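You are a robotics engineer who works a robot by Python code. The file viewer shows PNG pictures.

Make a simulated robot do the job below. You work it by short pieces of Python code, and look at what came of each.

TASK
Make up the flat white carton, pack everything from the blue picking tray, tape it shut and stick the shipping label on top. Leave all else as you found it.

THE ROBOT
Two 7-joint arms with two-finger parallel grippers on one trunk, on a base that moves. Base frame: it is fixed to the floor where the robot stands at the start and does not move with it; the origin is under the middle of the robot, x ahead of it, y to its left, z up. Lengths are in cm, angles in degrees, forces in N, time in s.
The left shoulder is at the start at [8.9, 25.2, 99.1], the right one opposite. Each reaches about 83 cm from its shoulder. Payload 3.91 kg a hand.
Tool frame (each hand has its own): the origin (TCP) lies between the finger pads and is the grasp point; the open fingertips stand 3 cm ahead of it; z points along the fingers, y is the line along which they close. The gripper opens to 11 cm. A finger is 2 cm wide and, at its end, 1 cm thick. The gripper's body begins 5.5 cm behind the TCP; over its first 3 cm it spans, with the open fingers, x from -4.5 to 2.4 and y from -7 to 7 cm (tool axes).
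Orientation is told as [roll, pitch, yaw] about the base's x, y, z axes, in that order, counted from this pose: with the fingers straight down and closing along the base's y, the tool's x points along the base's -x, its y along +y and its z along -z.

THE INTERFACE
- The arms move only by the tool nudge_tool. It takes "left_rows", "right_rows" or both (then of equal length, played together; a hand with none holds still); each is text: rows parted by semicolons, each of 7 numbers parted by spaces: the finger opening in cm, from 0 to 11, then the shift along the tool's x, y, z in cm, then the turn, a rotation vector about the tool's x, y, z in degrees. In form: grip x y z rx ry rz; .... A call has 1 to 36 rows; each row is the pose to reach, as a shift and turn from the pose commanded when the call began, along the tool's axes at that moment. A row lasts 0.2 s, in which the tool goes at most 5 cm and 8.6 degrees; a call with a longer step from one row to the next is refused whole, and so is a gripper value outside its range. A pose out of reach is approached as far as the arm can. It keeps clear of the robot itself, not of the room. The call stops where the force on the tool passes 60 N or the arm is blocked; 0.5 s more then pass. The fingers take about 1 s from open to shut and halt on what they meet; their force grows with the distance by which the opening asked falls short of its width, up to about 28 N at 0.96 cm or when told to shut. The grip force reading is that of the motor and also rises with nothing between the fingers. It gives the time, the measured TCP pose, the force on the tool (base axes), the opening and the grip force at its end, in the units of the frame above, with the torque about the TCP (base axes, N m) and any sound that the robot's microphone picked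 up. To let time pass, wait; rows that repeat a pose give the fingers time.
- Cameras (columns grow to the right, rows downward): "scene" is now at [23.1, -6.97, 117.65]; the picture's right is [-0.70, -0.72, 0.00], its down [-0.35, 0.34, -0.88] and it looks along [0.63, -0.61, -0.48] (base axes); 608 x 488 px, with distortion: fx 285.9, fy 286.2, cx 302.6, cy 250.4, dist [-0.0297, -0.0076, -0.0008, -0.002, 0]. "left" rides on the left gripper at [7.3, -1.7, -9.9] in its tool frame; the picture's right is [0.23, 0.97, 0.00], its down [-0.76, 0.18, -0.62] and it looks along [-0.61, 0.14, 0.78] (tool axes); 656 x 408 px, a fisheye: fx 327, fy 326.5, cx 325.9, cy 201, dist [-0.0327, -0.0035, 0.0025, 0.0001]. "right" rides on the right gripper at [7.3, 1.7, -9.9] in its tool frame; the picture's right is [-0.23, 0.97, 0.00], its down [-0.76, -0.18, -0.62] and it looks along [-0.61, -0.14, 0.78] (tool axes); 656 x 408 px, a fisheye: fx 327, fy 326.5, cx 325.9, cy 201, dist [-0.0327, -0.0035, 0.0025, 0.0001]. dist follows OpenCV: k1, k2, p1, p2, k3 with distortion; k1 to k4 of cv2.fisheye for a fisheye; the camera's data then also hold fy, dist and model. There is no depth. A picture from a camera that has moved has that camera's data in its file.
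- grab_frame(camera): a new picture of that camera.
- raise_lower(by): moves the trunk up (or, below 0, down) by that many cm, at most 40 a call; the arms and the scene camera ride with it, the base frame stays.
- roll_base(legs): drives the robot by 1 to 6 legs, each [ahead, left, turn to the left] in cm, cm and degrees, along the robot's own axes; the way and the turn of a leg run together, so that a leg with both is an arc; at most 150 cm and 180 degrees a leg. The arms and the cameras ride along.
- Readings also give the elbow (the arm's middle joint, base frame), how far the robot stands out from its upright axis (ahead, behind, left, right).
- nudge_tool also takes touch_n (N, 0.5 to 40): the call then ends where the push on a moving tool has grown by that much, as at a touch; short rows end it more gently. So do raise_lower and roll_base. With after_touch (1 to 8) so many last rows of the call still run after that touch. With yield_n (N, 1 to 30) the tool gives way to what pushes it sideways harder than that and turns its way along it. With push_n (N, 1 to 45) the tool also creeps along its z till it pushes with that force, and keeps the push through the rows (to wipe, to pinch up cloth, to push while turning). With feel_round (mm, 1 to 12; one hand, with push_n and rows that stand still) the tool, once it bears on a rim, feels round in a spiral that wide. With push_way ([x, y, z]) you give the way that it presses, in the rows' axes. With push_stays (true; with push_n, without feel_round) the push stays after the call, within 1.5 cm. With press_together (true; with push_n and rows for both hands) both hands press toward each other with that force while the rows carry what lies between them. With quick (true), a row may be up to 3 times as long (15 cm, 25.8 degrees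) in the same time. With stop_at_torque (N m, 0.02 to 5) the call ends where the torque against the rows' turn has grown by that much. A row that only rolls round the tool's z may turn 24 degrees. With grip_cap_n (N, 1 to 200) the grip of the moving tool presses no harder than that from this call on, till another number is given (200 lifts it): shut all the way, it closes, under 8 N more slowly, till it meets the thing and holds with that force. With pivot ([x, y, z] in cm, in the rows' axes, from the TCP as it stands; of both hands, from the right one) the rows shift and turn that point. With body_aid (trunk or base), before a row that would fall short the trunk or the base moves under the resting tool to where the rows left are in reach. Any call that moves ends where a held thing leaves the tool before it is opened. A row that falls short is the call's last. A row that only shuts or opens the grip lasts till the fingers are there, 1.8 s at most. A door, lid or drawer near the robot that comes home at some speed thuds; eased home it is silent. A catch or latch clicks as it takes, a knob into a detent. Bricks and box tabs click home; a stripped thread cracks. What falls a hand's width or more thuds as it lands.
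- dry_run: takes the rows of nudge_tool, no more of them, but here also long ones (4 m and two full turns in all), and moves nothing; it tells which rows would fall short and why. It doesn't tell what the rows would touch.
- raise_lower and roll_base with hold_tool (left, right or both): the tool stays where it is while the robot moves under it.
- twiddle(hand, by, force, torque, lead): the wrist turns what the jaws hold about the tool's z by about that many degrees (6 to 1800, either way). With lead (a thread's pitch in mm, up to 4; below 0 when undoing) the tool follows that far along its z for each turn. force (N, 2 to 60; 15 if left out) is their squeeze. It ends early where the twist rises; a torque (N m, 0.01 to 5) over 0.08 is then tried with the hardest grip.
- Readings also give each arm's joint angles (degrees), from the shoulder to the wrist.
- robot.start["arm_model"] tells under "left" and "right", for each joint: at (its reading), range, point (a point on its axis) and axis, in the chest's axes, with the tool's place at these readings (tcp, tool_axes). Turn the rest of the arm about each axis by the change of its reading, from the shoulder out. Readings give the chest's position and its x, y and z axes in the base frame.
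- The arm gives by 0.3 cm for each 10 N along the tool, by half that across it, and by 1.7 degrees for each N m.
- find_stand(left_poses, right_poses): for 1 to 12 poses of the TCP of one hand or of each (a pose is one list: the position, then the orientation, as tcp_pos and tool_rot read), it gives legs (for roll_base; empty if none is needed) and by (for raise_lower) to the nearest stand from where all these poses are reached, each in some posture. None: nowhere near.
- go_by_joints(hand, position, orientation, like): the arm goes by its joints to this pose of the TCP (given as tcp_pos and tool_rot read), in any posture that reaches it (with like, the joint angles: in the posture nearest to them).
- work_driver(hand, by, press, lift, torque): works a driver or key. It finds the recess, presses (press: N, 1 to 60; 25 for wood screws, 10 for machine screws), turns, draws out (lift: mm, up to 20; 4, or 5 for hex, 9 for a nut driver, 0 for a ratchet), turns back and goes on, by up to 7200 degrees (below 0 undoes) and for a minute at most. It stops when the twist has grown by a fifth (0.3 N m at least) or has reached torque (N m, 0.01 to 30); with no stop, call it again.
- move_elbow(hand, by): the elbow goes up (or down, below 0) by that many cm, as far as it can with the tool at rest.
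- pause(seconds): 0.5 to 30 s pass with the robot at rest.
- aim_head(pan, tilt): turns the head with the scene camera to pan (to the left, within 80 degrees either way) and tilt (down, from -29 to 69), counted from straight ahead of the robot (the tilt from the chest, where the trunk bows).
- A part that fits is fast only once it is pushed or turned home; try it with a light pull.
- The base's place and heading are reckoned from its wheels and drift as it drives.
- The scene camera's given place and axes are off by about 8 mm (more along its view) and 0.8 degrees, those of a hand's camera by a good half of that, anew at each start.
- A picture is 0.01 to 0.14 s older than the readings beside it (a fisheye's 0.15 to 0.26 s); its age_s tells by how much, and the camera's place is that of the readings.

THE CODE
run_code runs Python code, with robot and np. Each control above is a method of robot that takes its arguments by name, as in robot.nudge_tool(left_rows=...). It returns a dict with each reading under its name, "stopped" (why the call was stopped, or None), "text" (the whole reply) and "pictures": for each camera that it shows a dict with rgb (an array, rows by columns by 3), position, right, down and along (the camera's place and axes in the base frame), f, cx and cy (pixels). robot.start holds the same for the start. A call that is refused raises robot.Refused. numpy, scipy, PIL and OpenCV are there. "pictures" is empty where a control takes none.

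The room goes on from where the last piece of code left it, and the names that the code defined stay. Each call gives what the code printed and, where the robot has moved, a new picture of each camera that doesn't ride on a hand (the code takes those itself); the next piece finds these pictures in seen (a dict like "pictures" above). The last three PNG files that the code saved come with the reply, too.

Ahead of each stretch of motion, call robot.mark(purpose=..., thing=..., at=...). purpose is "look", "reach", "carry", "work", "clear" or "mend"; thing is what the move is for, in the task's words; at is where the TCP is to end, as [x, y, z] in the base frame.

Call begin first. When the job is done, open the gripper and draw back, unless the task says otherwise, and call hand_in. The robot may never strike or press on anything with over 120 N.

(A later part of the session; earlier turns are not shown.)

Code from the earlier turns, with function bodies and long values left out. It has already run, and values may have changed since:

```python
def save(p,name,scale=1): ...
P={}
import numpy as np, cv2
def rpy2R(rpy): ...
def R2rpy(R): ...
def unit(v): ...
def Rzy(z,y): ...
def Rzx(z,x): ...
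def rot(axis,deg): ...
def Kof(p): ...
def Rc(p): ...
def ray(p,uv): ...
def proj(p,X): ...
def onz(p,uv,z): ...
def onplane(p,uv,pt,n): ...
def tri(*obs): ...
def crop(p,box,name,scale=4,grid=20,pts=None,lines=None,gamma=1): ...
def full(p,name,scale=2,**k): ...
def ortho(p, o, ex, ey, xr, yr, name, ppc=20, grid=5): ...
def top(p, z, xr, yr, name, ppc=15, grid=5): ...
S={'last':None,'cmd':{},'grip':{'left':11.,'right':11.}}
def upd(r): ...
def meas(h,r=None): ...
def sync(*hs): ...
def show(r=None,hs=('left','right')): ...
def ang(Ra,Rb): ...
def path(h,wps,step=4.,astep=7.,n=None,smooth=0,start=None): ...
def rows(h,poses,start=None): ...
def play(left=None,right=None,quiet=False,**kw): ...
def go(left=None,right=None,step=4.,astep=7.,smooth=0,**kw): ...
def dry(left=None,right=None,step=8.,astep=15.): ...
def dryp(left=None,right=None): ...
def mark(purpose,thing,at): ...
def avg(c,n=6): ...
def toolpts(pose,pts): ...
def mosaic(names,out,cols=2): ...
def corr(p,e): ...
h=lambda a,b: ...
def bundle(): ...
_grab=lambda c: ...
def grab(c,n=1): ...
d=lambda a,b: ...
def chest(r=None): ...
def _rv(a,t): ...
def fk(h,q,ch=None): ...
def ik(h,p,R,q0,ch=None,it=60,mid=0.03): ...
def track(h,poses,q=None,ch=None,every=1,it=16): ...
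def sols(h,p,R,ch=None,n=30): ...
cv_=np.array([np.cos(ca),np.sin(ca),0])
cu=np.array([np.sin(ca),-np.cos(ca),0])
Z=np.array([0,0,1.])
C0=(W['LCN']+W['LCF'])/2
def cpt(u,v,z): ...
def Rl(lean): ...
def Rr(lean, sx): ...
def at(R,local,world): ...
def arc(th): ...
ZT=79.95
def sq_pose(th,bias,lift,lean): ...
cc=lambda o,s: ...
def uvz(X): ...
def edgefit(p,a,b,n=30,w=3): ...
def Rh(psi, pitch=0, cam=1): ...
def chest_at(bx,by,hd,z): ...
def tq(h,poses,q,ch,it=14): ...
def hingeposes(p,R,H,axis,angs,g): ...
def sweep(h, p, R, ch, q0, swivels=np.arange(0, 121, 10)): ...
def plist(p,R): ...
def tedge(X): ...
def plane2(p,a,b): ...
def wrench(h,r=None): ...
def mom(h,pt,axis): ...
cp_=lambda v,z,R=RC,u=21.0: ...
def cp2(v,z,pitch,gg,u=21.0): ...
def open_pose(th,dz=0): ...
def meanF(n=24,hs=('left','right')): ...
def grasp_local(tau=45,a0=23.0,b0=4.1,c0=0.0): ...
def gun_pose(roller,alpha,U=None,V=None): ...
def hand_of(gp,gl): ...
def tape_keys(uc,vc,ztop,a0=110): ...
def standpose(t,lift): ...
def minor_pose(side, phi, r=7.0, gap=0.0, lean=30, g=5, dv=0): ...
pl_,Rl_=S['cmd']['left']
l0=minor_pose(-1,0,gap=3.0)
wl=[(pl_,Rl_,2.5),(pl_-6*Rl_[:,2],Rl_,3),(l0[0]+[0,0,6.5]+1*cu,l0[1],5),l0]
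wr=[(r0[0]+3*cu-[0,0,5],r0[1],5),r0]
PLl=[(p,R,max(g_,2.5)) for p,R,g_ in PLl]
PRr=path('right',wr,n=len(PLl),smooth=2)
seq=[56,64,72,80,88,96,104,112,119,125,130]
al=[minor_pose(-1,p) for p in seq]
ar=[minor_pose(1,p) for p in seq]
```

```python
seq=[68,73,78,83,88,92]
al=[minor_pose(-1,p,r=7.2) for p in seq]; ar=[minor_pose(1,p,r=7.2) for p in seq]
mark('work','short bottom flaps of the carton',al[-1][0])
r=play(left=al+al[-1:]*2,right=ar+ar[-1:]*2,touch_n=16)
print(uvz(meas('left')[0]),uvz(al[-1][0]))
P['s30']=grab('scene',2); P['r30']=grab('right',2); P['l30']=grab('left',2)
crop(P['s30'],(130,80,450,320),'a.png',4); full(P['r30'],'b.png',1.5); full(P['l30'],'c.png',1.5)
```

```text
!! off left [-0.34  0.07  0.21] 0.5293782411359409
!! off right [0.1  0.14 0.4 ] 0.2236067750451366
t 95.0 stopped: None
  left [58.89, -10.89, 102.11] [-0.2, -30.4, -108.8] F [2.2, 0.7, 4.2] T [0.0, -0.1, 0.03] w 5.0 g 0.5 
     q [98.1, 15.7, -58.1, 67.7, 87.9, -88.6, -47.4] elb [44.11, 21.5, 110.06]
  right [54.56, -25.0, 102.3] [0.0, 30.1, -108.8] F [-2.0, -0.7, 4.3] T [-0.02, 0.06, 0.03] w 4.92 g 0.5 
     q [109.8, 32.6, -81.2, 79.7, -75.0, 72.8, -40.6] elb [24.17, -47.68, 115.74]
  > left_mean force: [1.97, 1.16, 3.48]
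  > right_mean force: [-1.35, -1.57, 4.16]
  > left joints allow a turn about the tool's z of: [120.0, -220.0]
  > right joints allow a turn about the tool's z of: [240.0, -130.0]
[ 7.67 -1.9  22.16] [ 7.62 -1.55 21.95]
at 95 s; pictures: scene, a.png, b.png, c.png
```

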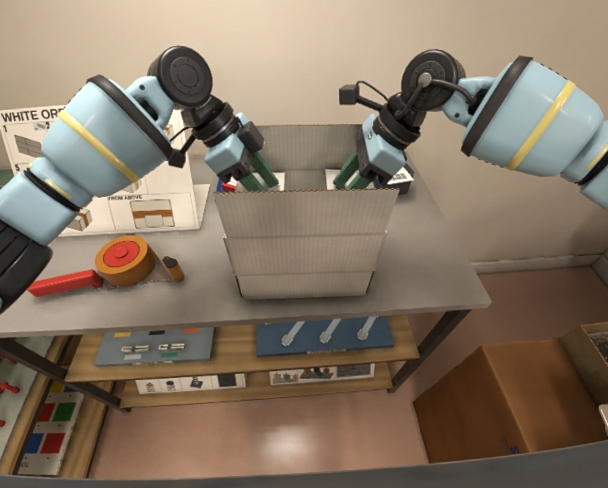

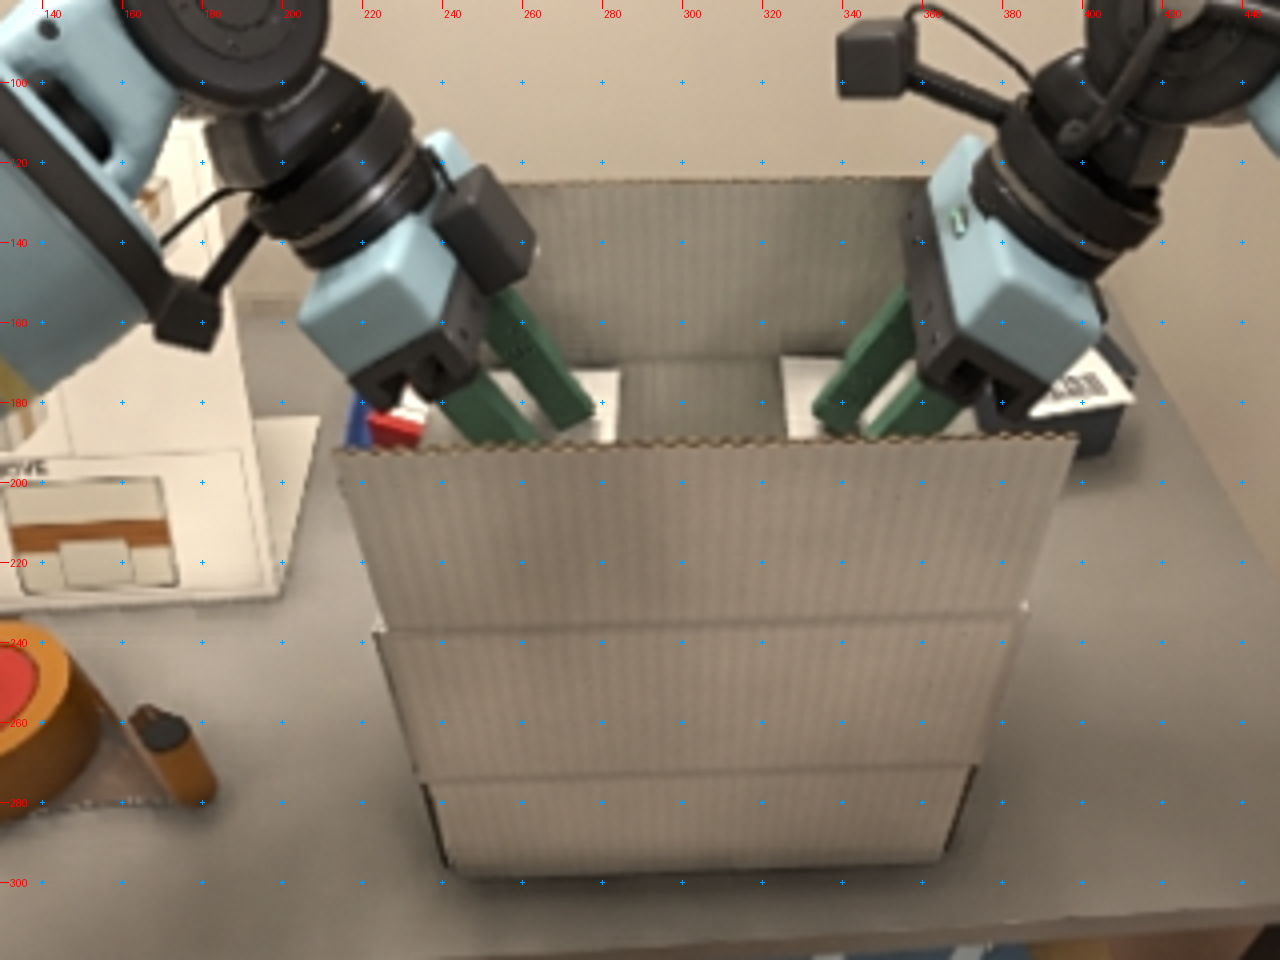

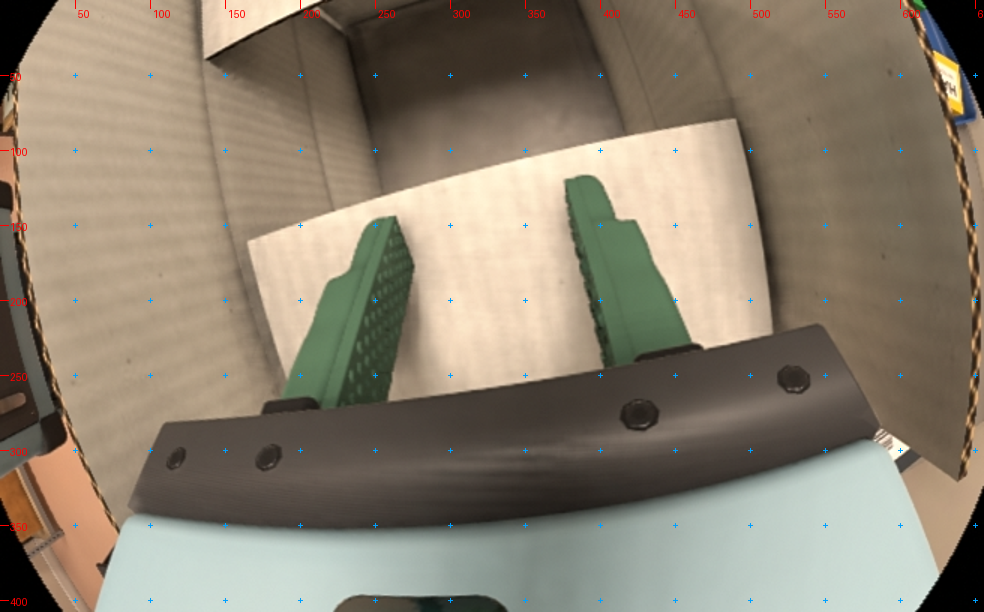

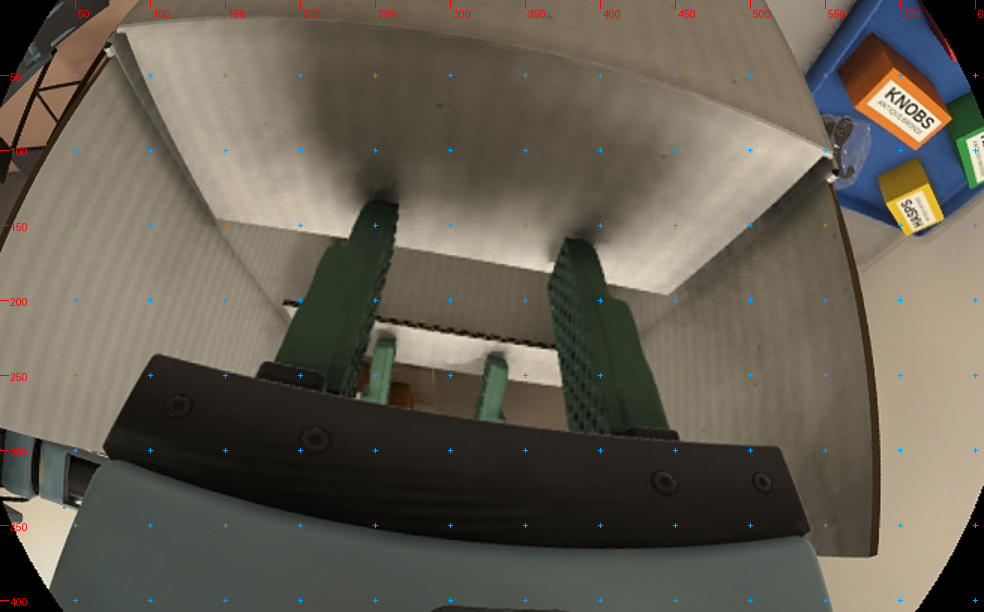

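```python
seq=[98,104,110,116,122,127,131]
al=[minor_pose(-1,p,r=7.2,dv=-.2) for p in seq]; ar=[minor_pose(1,p,r=7.2,dv=-.2) for p in seq]
mark('work','short bottom flaps of the carton',al[-1][0])
r=play(left=al+al[-1:]*2,right=ar+ar[-1:]*2,touch_n=13)
print(uvz(meas('left')[0]),uvz(al[-1][0]))
P['s31']=grab('scene',2); P['r31']=grab('right',2); P['l31']=grab('left',2)
full(P['r31'],'b.png',1.5); full(P['l31'],'c.png',1.5)
```

```text
t 97.5 stopped: None
  left [59.08, -9.96, 97.58] [-0.6, -30.5, -108.4] F [-0.5, -0.7, 1.5] T [-0.06, 0.13, 0.07] w 4.96 g 0.0 
     q [93.4, 17.3, -58.6, 68.7, 86.3, -85.8, -49.7] elb [43.32, 22.61, 107.5]
  right [53.98, -25.83, 97.81] [0.5, 30.3, -108.4] F [0.4, 1.0, 2.1] T [0.06, -0.09, 0.06] w 4.92 g 0.2 
     q [105.4, 34.4, -82.2, 81.0, -77.3, 69.0, -42.8] elb [23.52, -48.94, 113.03]
  > left_mean force: [-0.59, -1.54, 1.87]
  > right_mean force: [0.89, 1.96, 2.04]
  > left joints allow a turn about the tool's z of: [120.0, -220.0]
  > right joints allow a turn about the tool's z of: [220.0, -130.0]
[ 6.72 -2.01 17.63] [ 6.57 -1.75 17.62]
at 97 s; pictures: scene, b.png, c.png
```

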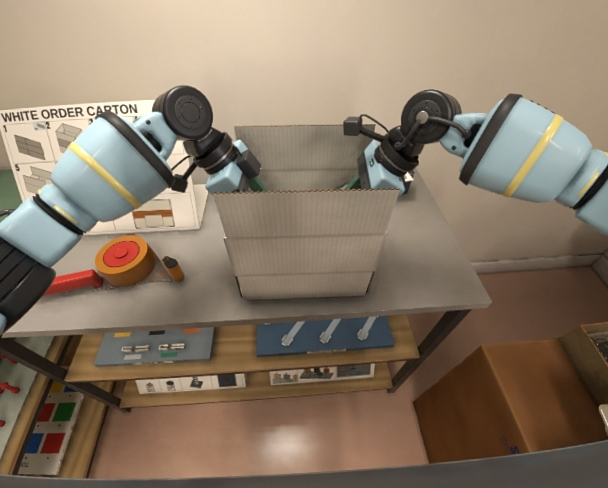

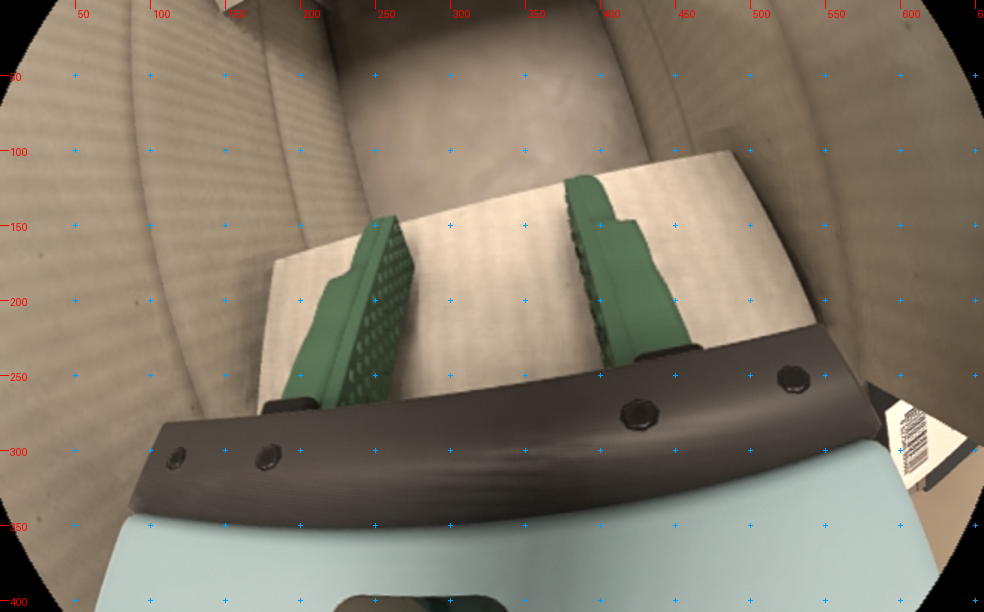

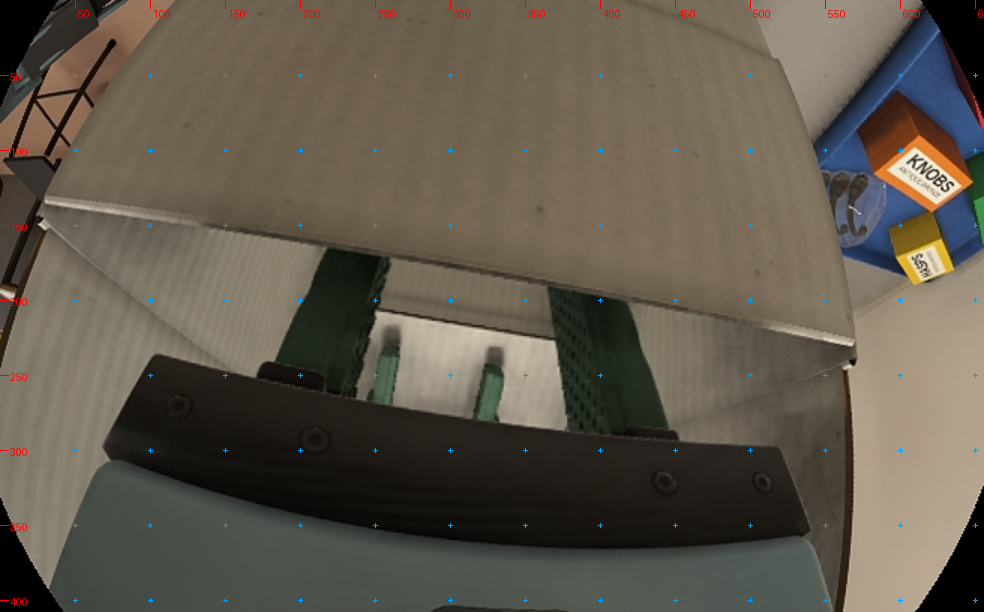

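```python
seq=[124,114,104,94,84,76]
al=[minor_pose(-1,p,r=7.2,dv=-.2) for p in seq]; ar=[minor_pose(1,p,r=7.2,dv=-.2) for p in seq]
mark('work','short bottom flaps of the carton',al[-1][0])
r=play(left=al+al[-1:]*2,right=ar+ar[-1:]*2)
P['s32']=grab('scene',2); P['r32']=grab('right',2); P['l32']=grab('left',2)
crop(P['s32'],(130,80,450,320),'a.png',4); full(P['r32'],'b.png',1.5); full(P['l32'],'c.png',1.5)
```

```text
!! off left [-0.42  0.06 -0.05] 0.5910959642034415
t 99.1 stopped: None
  left [58.73, -10.51, 103.57] [-0.5, -30.4, -108.4] F [-0.7, -0.2, 0.6] T [0.02, -0.01, 0.02] w 4.96 g 0.1 
     q [99.4, 16.3, -58.2, 68.5, 89.3, -89.6, -46.3] elb [43.84, 21.86, 110.6]
  right [54.27, -25.22, 103.63] [0.2, 30.0, -108.7] F [-1.1, -0.6, -0.2] T [0.01, 0.04, 0.01] w 4.92 g 0.1 
     q [110.4, 33.3, -80.0, 80.7, -75.1, 74.2, -39.6] elb [23.85, -48.44, 115.92]
  > left_mean force: [-0.01, 0.31, 0.55]
  > right_mean force: [-0.18, -0.13, 0.69]
  > left joints allow a turn about the tool's z of: [120.0, -220.0]
  > right joints allow a turn about the tool's z of: [240.0, -130.0]
at 99 s; pictures: scene, a.png, b.png, c.png
```

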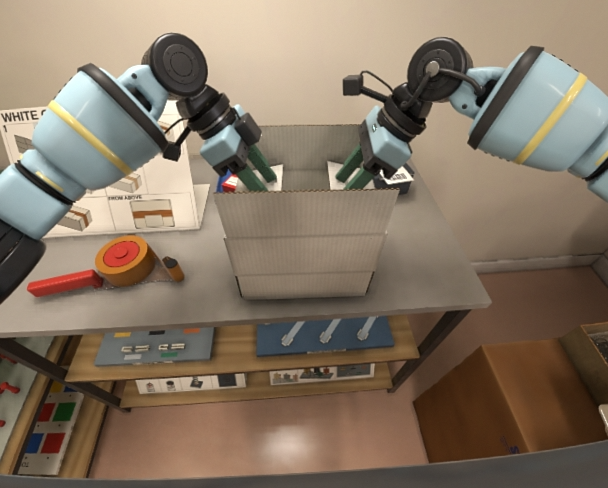

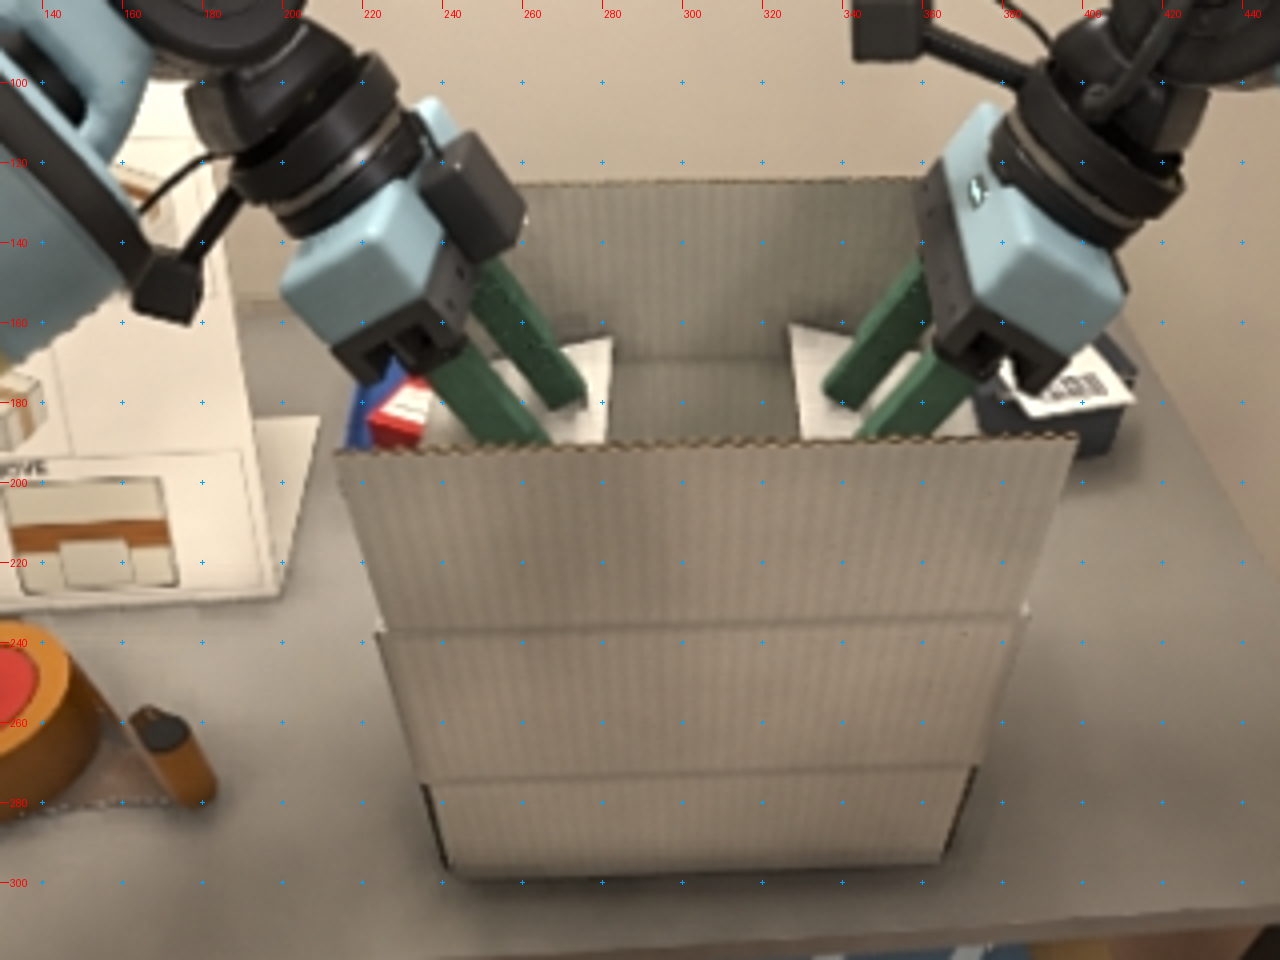

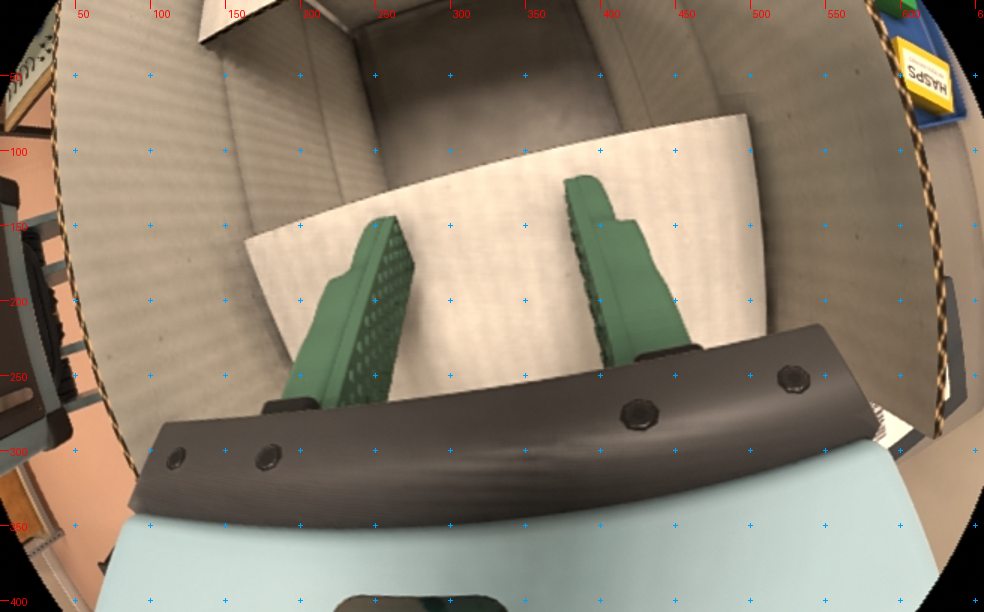

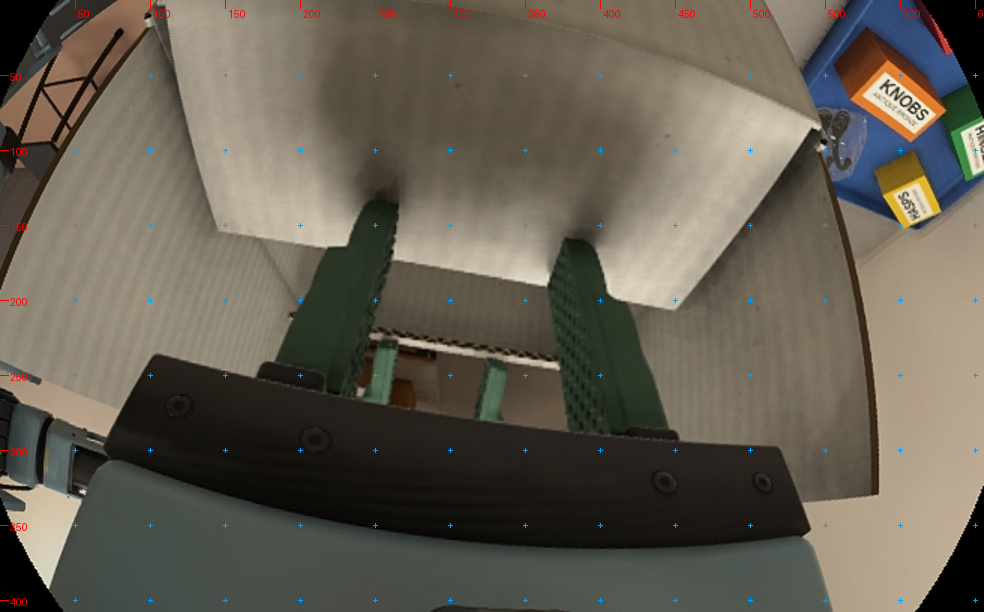

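```python
f=cc((130,80),4); s=P['s32']
aL=uvz(onz(s,f(335,452),ZT+28.3)); aR=uvz(onz(s,f(1077,436),ZT+28.3)); print('A top',aL,aR,(aL+aR)/2,np.degrees(np.arctan2(aR[1]-aL[1],aR[0]-aL[0])))
print('A bottom',uvz(onz(s,f(455,877),ZT)),uvz(onz(s,f(940,861),ZT)))
print('A crease',uvz(onz(s,f(376,631),ZT+19.25)),uvz(onz(s,f(1027,610),ZT+19.25)))
print('minor tips',uvz(tri((s,f(612,339)),(P['l32'],((677)/1.5,309/1.5)))[0]),uvz(tri((s,f(790,324)),(P['r32'],(745/1.5,115/1.5)))[0]),uvz(tri((P['l32'],(218/1.5,231/1.5)),(P['r32'],(200/1.5,42/1.5)))[0]))
def Rf(pitch,U=None,V=None):  # pointing away from the robot and down by pitch, camera on top / far side
    V=cv_ if V is None else V; t=np.radians(pitch); return Rzx(np.cos(t)*V-np.sin(t)*Z,np.sin(t)*V+np.cos(t)*Z)
RV=Rf(90); RLf=Rr(32,-1)
hl=at(RLf,[0,0,3],cpt(6.0,-10.6,30.3)); hr=at(RV,[0,0,3],cpt(15.5,0.6,25.0))
pl_,Rl_=S['cmd']['left']; pr_,Rr_=S['cmd']['right']
wl=[(pl_+[0,0,6]-2*cu,Rl_,4),(hl+[0,0,.5]+6*cv_,RLf,3),(hl,RLf,3)]
wr=[(pr_+[0,0,5]+1.5*cu,Rr_,5),(hr+[0,0,2.5]+3*cu-1.5*cv_,rot(Z,40)@RV,8),(hr,RV,11)]
n=16; PLl=path('left',wl,n=11,smooth=1); PRr=path('right',wr,n=n,smooth=1)
track('left',PLl,every=5); track('right',PRr,every=4); dryp(left=PLl,right=PRr)
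```

```text
A top [  2.95 -12.41  28.3 ] [ 28.29 -10.57  28.3 ] [ 15.62 -11.49  28.3 ] 4.172851470382422
A bottom [  2.59 -11.93  -0.  ] [ 28.37 -10.1    0.  ]
A crease [  2.44 -12.21  19.25] [ 28.66 -10.12  19.25]
minor tips [10.56  5.93 20.99] [19.32  6.86 21.52] [ 11.13 -11.53  20.87]
0 [ 59.3 -10.1 105.1] [103.  17. -61.  67.  93. -89. -47.] elb [ 45.  22. 113.] wr [ 62.  -1. 122.] 
5 [ 58.3  -7.6 111.9] [113.  23. -68.  71. 105. -88. -44.] elb [ 45.  26. 118.] wr [ 61.   2. 128.] 
10 [ 51.7  -5.  112.8] [113.  33. -69.  92. 108. -84. -33.] elb [ 44.  31. 118.] wr [ 55.   5. 129.] 
0 [ 53.9 -26.2 106.7] [113.  34. -79.  80. -73.  77. -40.] elb [ 24. -48. 118.] wr [ 51. -35. 123.] 
4 [ 54.8 -24.6 109.4] [123.  27. -87.  77. -76.  83. -13.] elb [ 26. -45. 122.] wr [ 52. -30. 127.] 
8 [ 56.1 -22.1 110.2] [129.  14. -95.  64. -75.  92.   9.] elb [ 29. -39. 126.] wr [ 55. -23. 129.] 
12 [ 57.6 -20.3 109.2] [129.   7. -99.  54. -74.  94.  31.] elb [ 30. -34. 125.] wr [ 58. -20. 128.] 
15 [ 58.8 -19.1 108. ] [127.   3. -99.  49. -75.  93.  50.] elb [ 31. -32. 125.] wr [ 59. -19. 127.] 
16 of 16 rows: every row is in reach
at 99 s; pictures: scene
```

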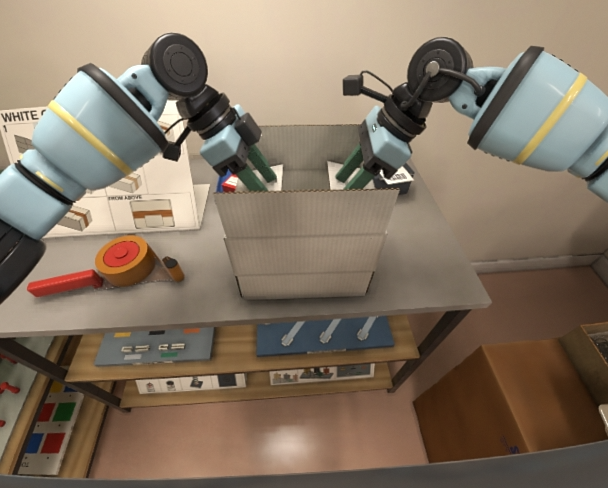

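```python
OLD=(C0.copy(),cu.copy(),cv_.copy())
def setframe(u,v,dyaw):
    global C0,cu,cv_
    C0=cpt(u,v,0); Rz=rot(Z,dyaw); cu=Rz@cu; cv_=Rz@cv_; print('frame',C0,'yaw',np.degrees(np.arctan2(cv_[1],cv_[0])))
setframe(15.0,-2.25,4.2)
RV=Rf(90); RLf=Rr(32,-1)
hl=at(RLf,[0,0,3],cpt(-9.6,-9.1,30.0)); hr=at(RV,[0,0,3],cpt(0,2.2,25.0))
wl=[(pl_+[0,0,6]-2*cu,Rl_,4),(hl+[0,0,.7]+6*cv_,RLf,3),(hl,RLf,3)]
wr=[(pr_+[0,0,5]+1.5*cu,Rr_,5),(hr+[0,0,2.5]+3*cu-1.5*cv_,rot(Z,40)@RV,8),(hr,RV,11)]
PLl=path('left',wl,n=11,smooth=1); PRr=path('right',wr,n=16,smooth=1)
mark('reach','bottom flaps of the carton',hr)
r=play(left=PLl,right=PRr)
P['s33']=grab('scene',2); P['r33']=grab('right',2); P['l33']=grab('left',2)
crop(P['s33'],(130,80,450,320),'a.png',4); full(P['r33'],'b.png',2); full(P['l33'],'c.png',2)
```

```text
frame [ 56.22 -17.73  79.95] yaw -14.4
t 102.7 stopped: None
  left [50.13, -4.29, 112.57] [-0.3, -32.3, -104.6] F [0.0, 0.2, 0.4] T [0.0, 0.0, -0.03] w 3.09 g 0.0 
     q [100.2, 29.6, -50.8, 98.5, 96.6, -94.3, -23.0] elb [43.8, 29.47, 112.0]
  right [58.38, -18.34, 108.02] [0.2, 0.2, 165.4] F [0.0, 0.1, 0.4] T [-0.02, 0.0, 0.0] w 10.95 g 0.1 
     q [125.7, 3.0, -94.8, 50.5, -78.2, 94.6, 48.0] elb [31.28, -32.57, 123.85]
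  > left joints allow a turn about the tool's z of: [150.0, -200.0]
  > right joints allow a turn about the tool's z of: [130.0, -220.0]
at 103 s; pictures: scene, a.png, b.png, c.png
```

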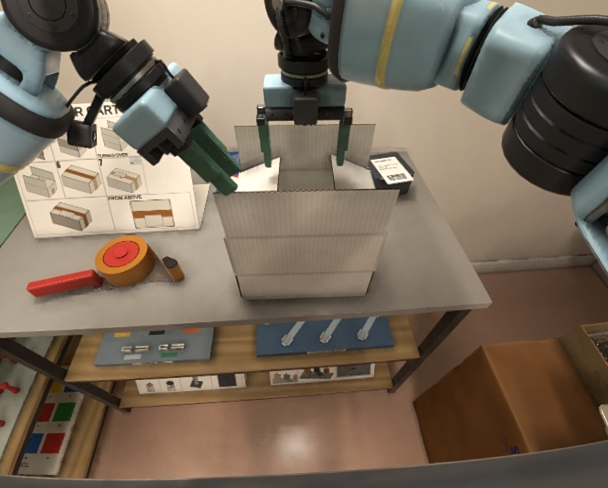

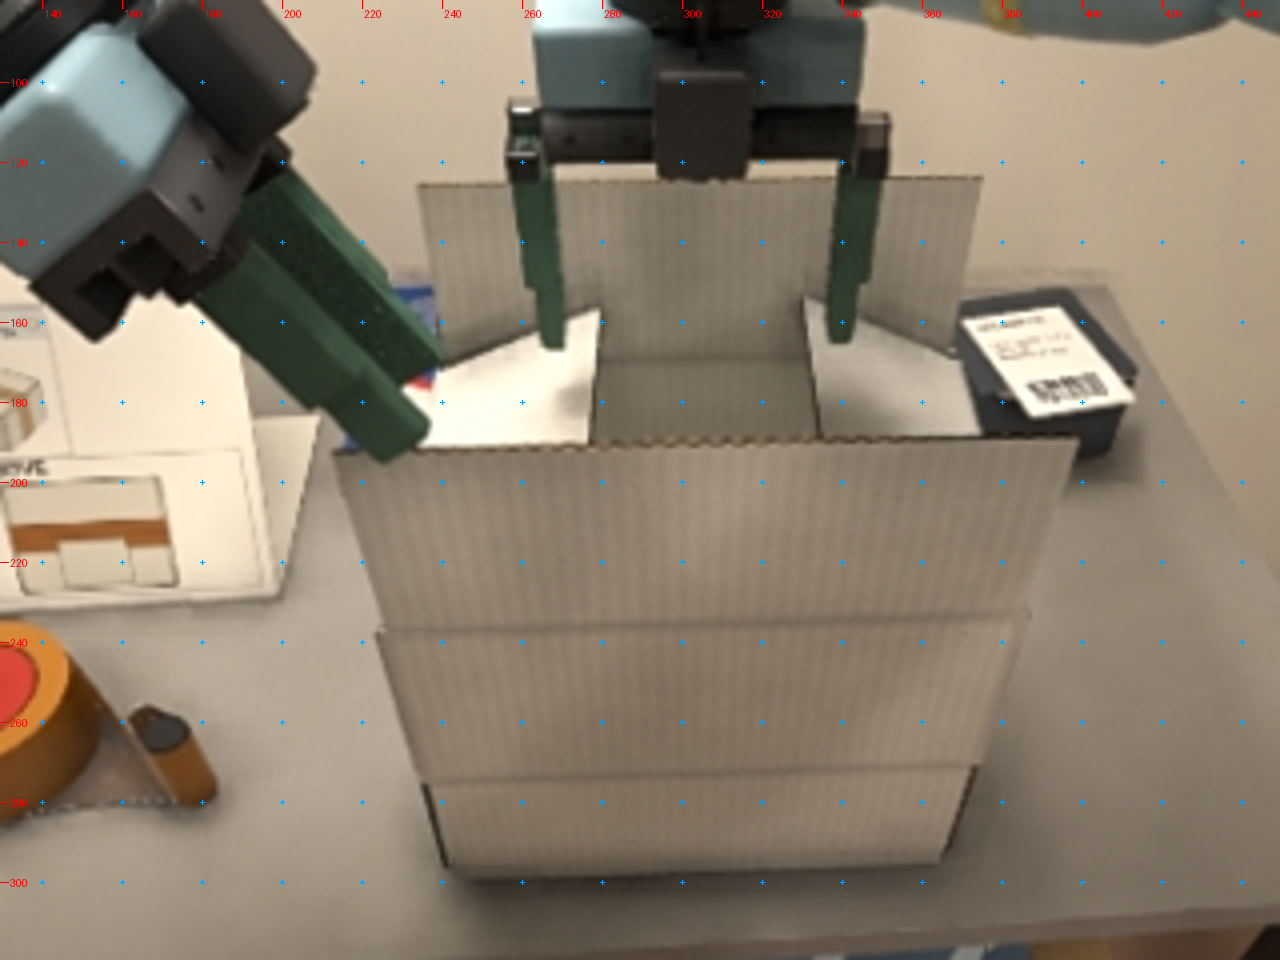

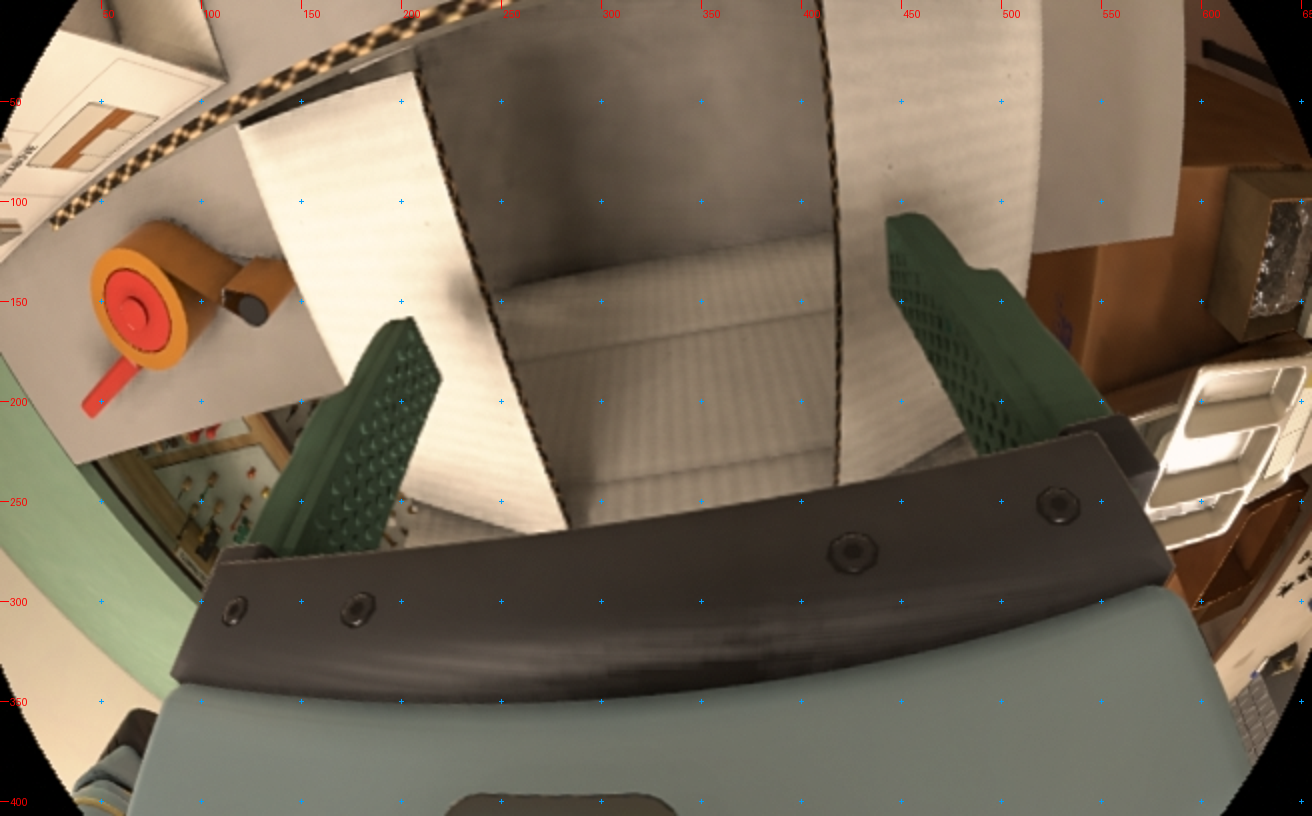

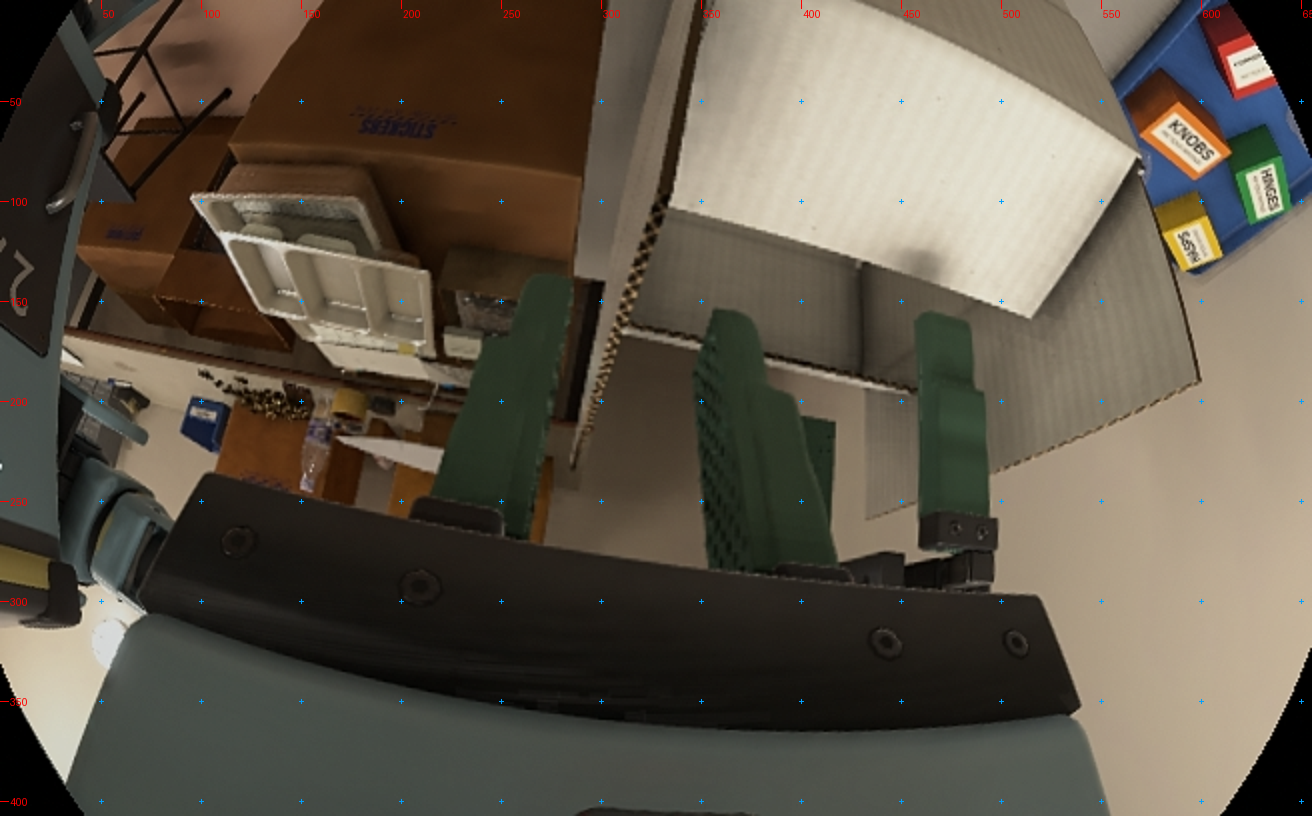

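```python
s=P['s33']; l=P['l33']; rr=P['r33']
print('left minor tip far',[np.round(x,2) for x in (uvz(tri((s,f(600,310)),(l,h(1031,317)),(rr,h(415,71)))[0]),)])
print('right minor tip',uvz(onz(rr,h(835,200),ZT+22.6)),'left',uvz(onz(rr,h(487,300),ZT+22.6)))
print('A top L',uvz(tri((s,f(335,452)),(l,h(663,203)))[0]),'A top R',uvz(tri((s,f(1077,438)),(l,h(574,465)))[0]))
print('C top L',uvz(tri((s,f(419,185)),(l,h(1198,380)),(rr,h(52,222)))[0]),'C top R',uvz(tri((s,f(981,178)),(l,h(868,518)))[0]))
print('far left hinge corner',uvz(tri((l,h(1138,160)),(rr,h(239,124)))[0]))
```

```text
left minor tip far [array([-4.3 ,  8.42, 22.63])]
right minor tip [ 4.79  2.55 22.6 ] left [-4.69  1.86 22.6 ]
A top L [-12.66  -9.44  28.46] A top R [12.61 -9.37 28.16]
C top L [-11.98   9.74  28.2 ] C top R [13.19  9.38 28.46]
far left hinge corner [-12.36   9.19  18.88]
at 103 s; pictures: none, as the robot has not moved
```

```python
hr2=at(RV,[0,0,3],cpt(0.1,2.4,18.55))
pk=at(RLf,[0,0,3],cpt(-9.3,-9.1,26.0))
mark('work','bottom flaps of the carton',hr2)
PRr=path('right',[(hr2,RV,11)],step=1.2)
PLl=path('left',[(pk,RLf,2.0)],n=len(PRr)-1)
r=play(left=PLl+[(pk,RLf,1.5)],right=PRr,quiet=True)
r=play(left=[(pk,RLf,0)]*2); show(r,('right',))
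HN=cpt(0,-8.95,19.2)
ps=hingeposes(pk,RLf,HN,cu,[-6,-12,-18,-24,-30,-36,-42],0)
dryp(left=ps)
P['s34']=grab('scene',2); P['r34']=grab('right',2); crop(P['s34'],(130,80,450,320),'a.png',4); full(P['r34'],'b.png',1.5)
```

```text
t 105.0 stopped: None
  left [49.82, -4.69, 108.42] [0.4, -32.2, -104.4] F [2.4, -1.0, 0.3] T [-0.07, -0.26, 0.14] w 0.31 g 28.0 
     q [95.7, 30.6, -52.2, 101.1, 93.0, -90.9, -24.0] elb [43.05, 30.66, 109.63]
  > left_mean force: [1.88, -0.94, -0.18]
  > right_mean force: [-1.16, 0.47, 2.17]
  > left joints allow a turn about the tool's z of: [140.0, -200.0]
t 105.0 stopped: None
  right [58.67, -18.26, 101.69] [0.3, 0.0, 165.5] F [-1.2, 0.9, 2.1] T [0.03, 0.11, 0.05] w 10.97 g 0.1 
     q [120.3, 3.9, -96.8, 53.0, -80.9, 89.2, 49.0] elb [31.36, -33.17, 120.44]
  > left_mean force: [1.88, -0.94, -0.18]
  > right_mean force: [-1.16, 0.47, 2.17]
  > left joints allow a turn about the tool's z of: [140.0, -200.0]
7 of 7 rows: every row is in reach
at 105 s; pictures: scene, a.png, b.png
```

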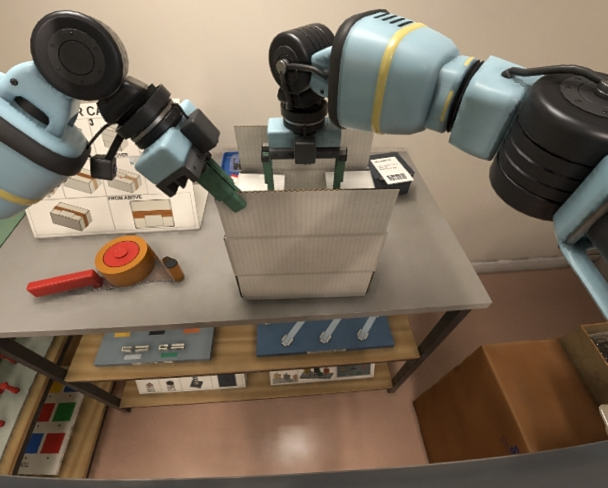

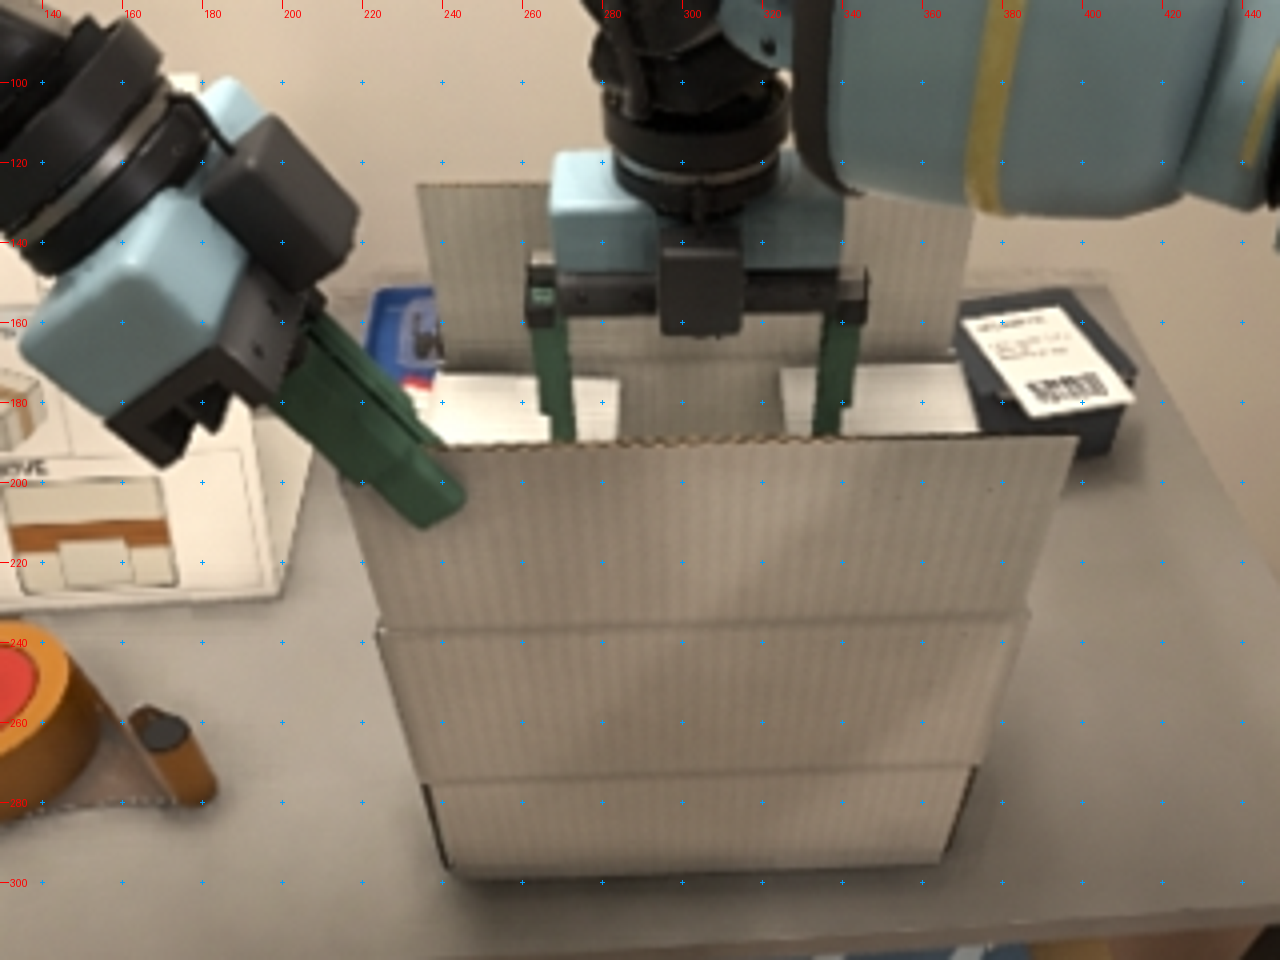

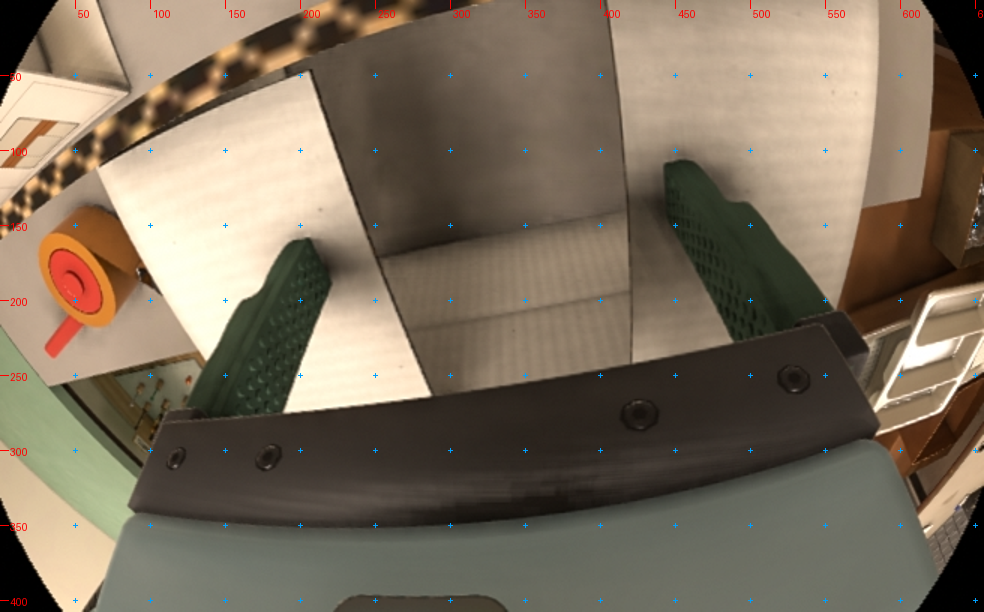

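```python
mark('work','long bottom flaps of the carton',ps[-1][0])
r=play(left=ps+ps[-1:]*2,right=[(hr2-[0,0,.35],RV,11)],touch_n=15)
print('M',mom('left',HN,cu))
P['s35']=grab('scene',2); P['r35']=grab('right',2); P['l35']=grab('left',2); crop(P['s35'],(130,80,450,320),'a.png',4); full(P['r35'],'b.png',1.5); full(P['l35'],'c.png',1.5)
```

```text
!! off right [0.08 0.25 0.41] 0.4125641963674506
t 108.3 stopped: None
  left [56.02, -6.5, 106.29] [-46.6, -23.4, -81.7] F [0.2, -0.7, 2.1] T [-0.05, -0.33, 0.06] w 0.31 g 27.6 
     q [104.1, 10.5, -58.4, 43.0, 113.9, -113.7, -33.6] elb [44.6, 18.89, 113.03]
  right [58.6, -18.17, 101.56] [0.2, 0.3, 165.4] F [-1.0, -0.4, 2.9] T [-0.04, -0.02, -0.04] w 10.97 g 0.0 
     q [121.3, 3.8, -98.8, 53.1, -79.2, 88.0, 49.1] elb [31.84, -33.22, 121.11]
  > left_mean force: [0.34, 0.58, 1.31]
  > right_mean force: [-0.66, -0.37, 2.47]
  > left joints allow a turn about the tool's z of: [130.0, -210.0]
  > right joints allow a turn about the tool's z of: [120.0, -220.0]
M 0.3970288307123285
at 108 s; pictures: scene, a.png, b.png, c.png
```

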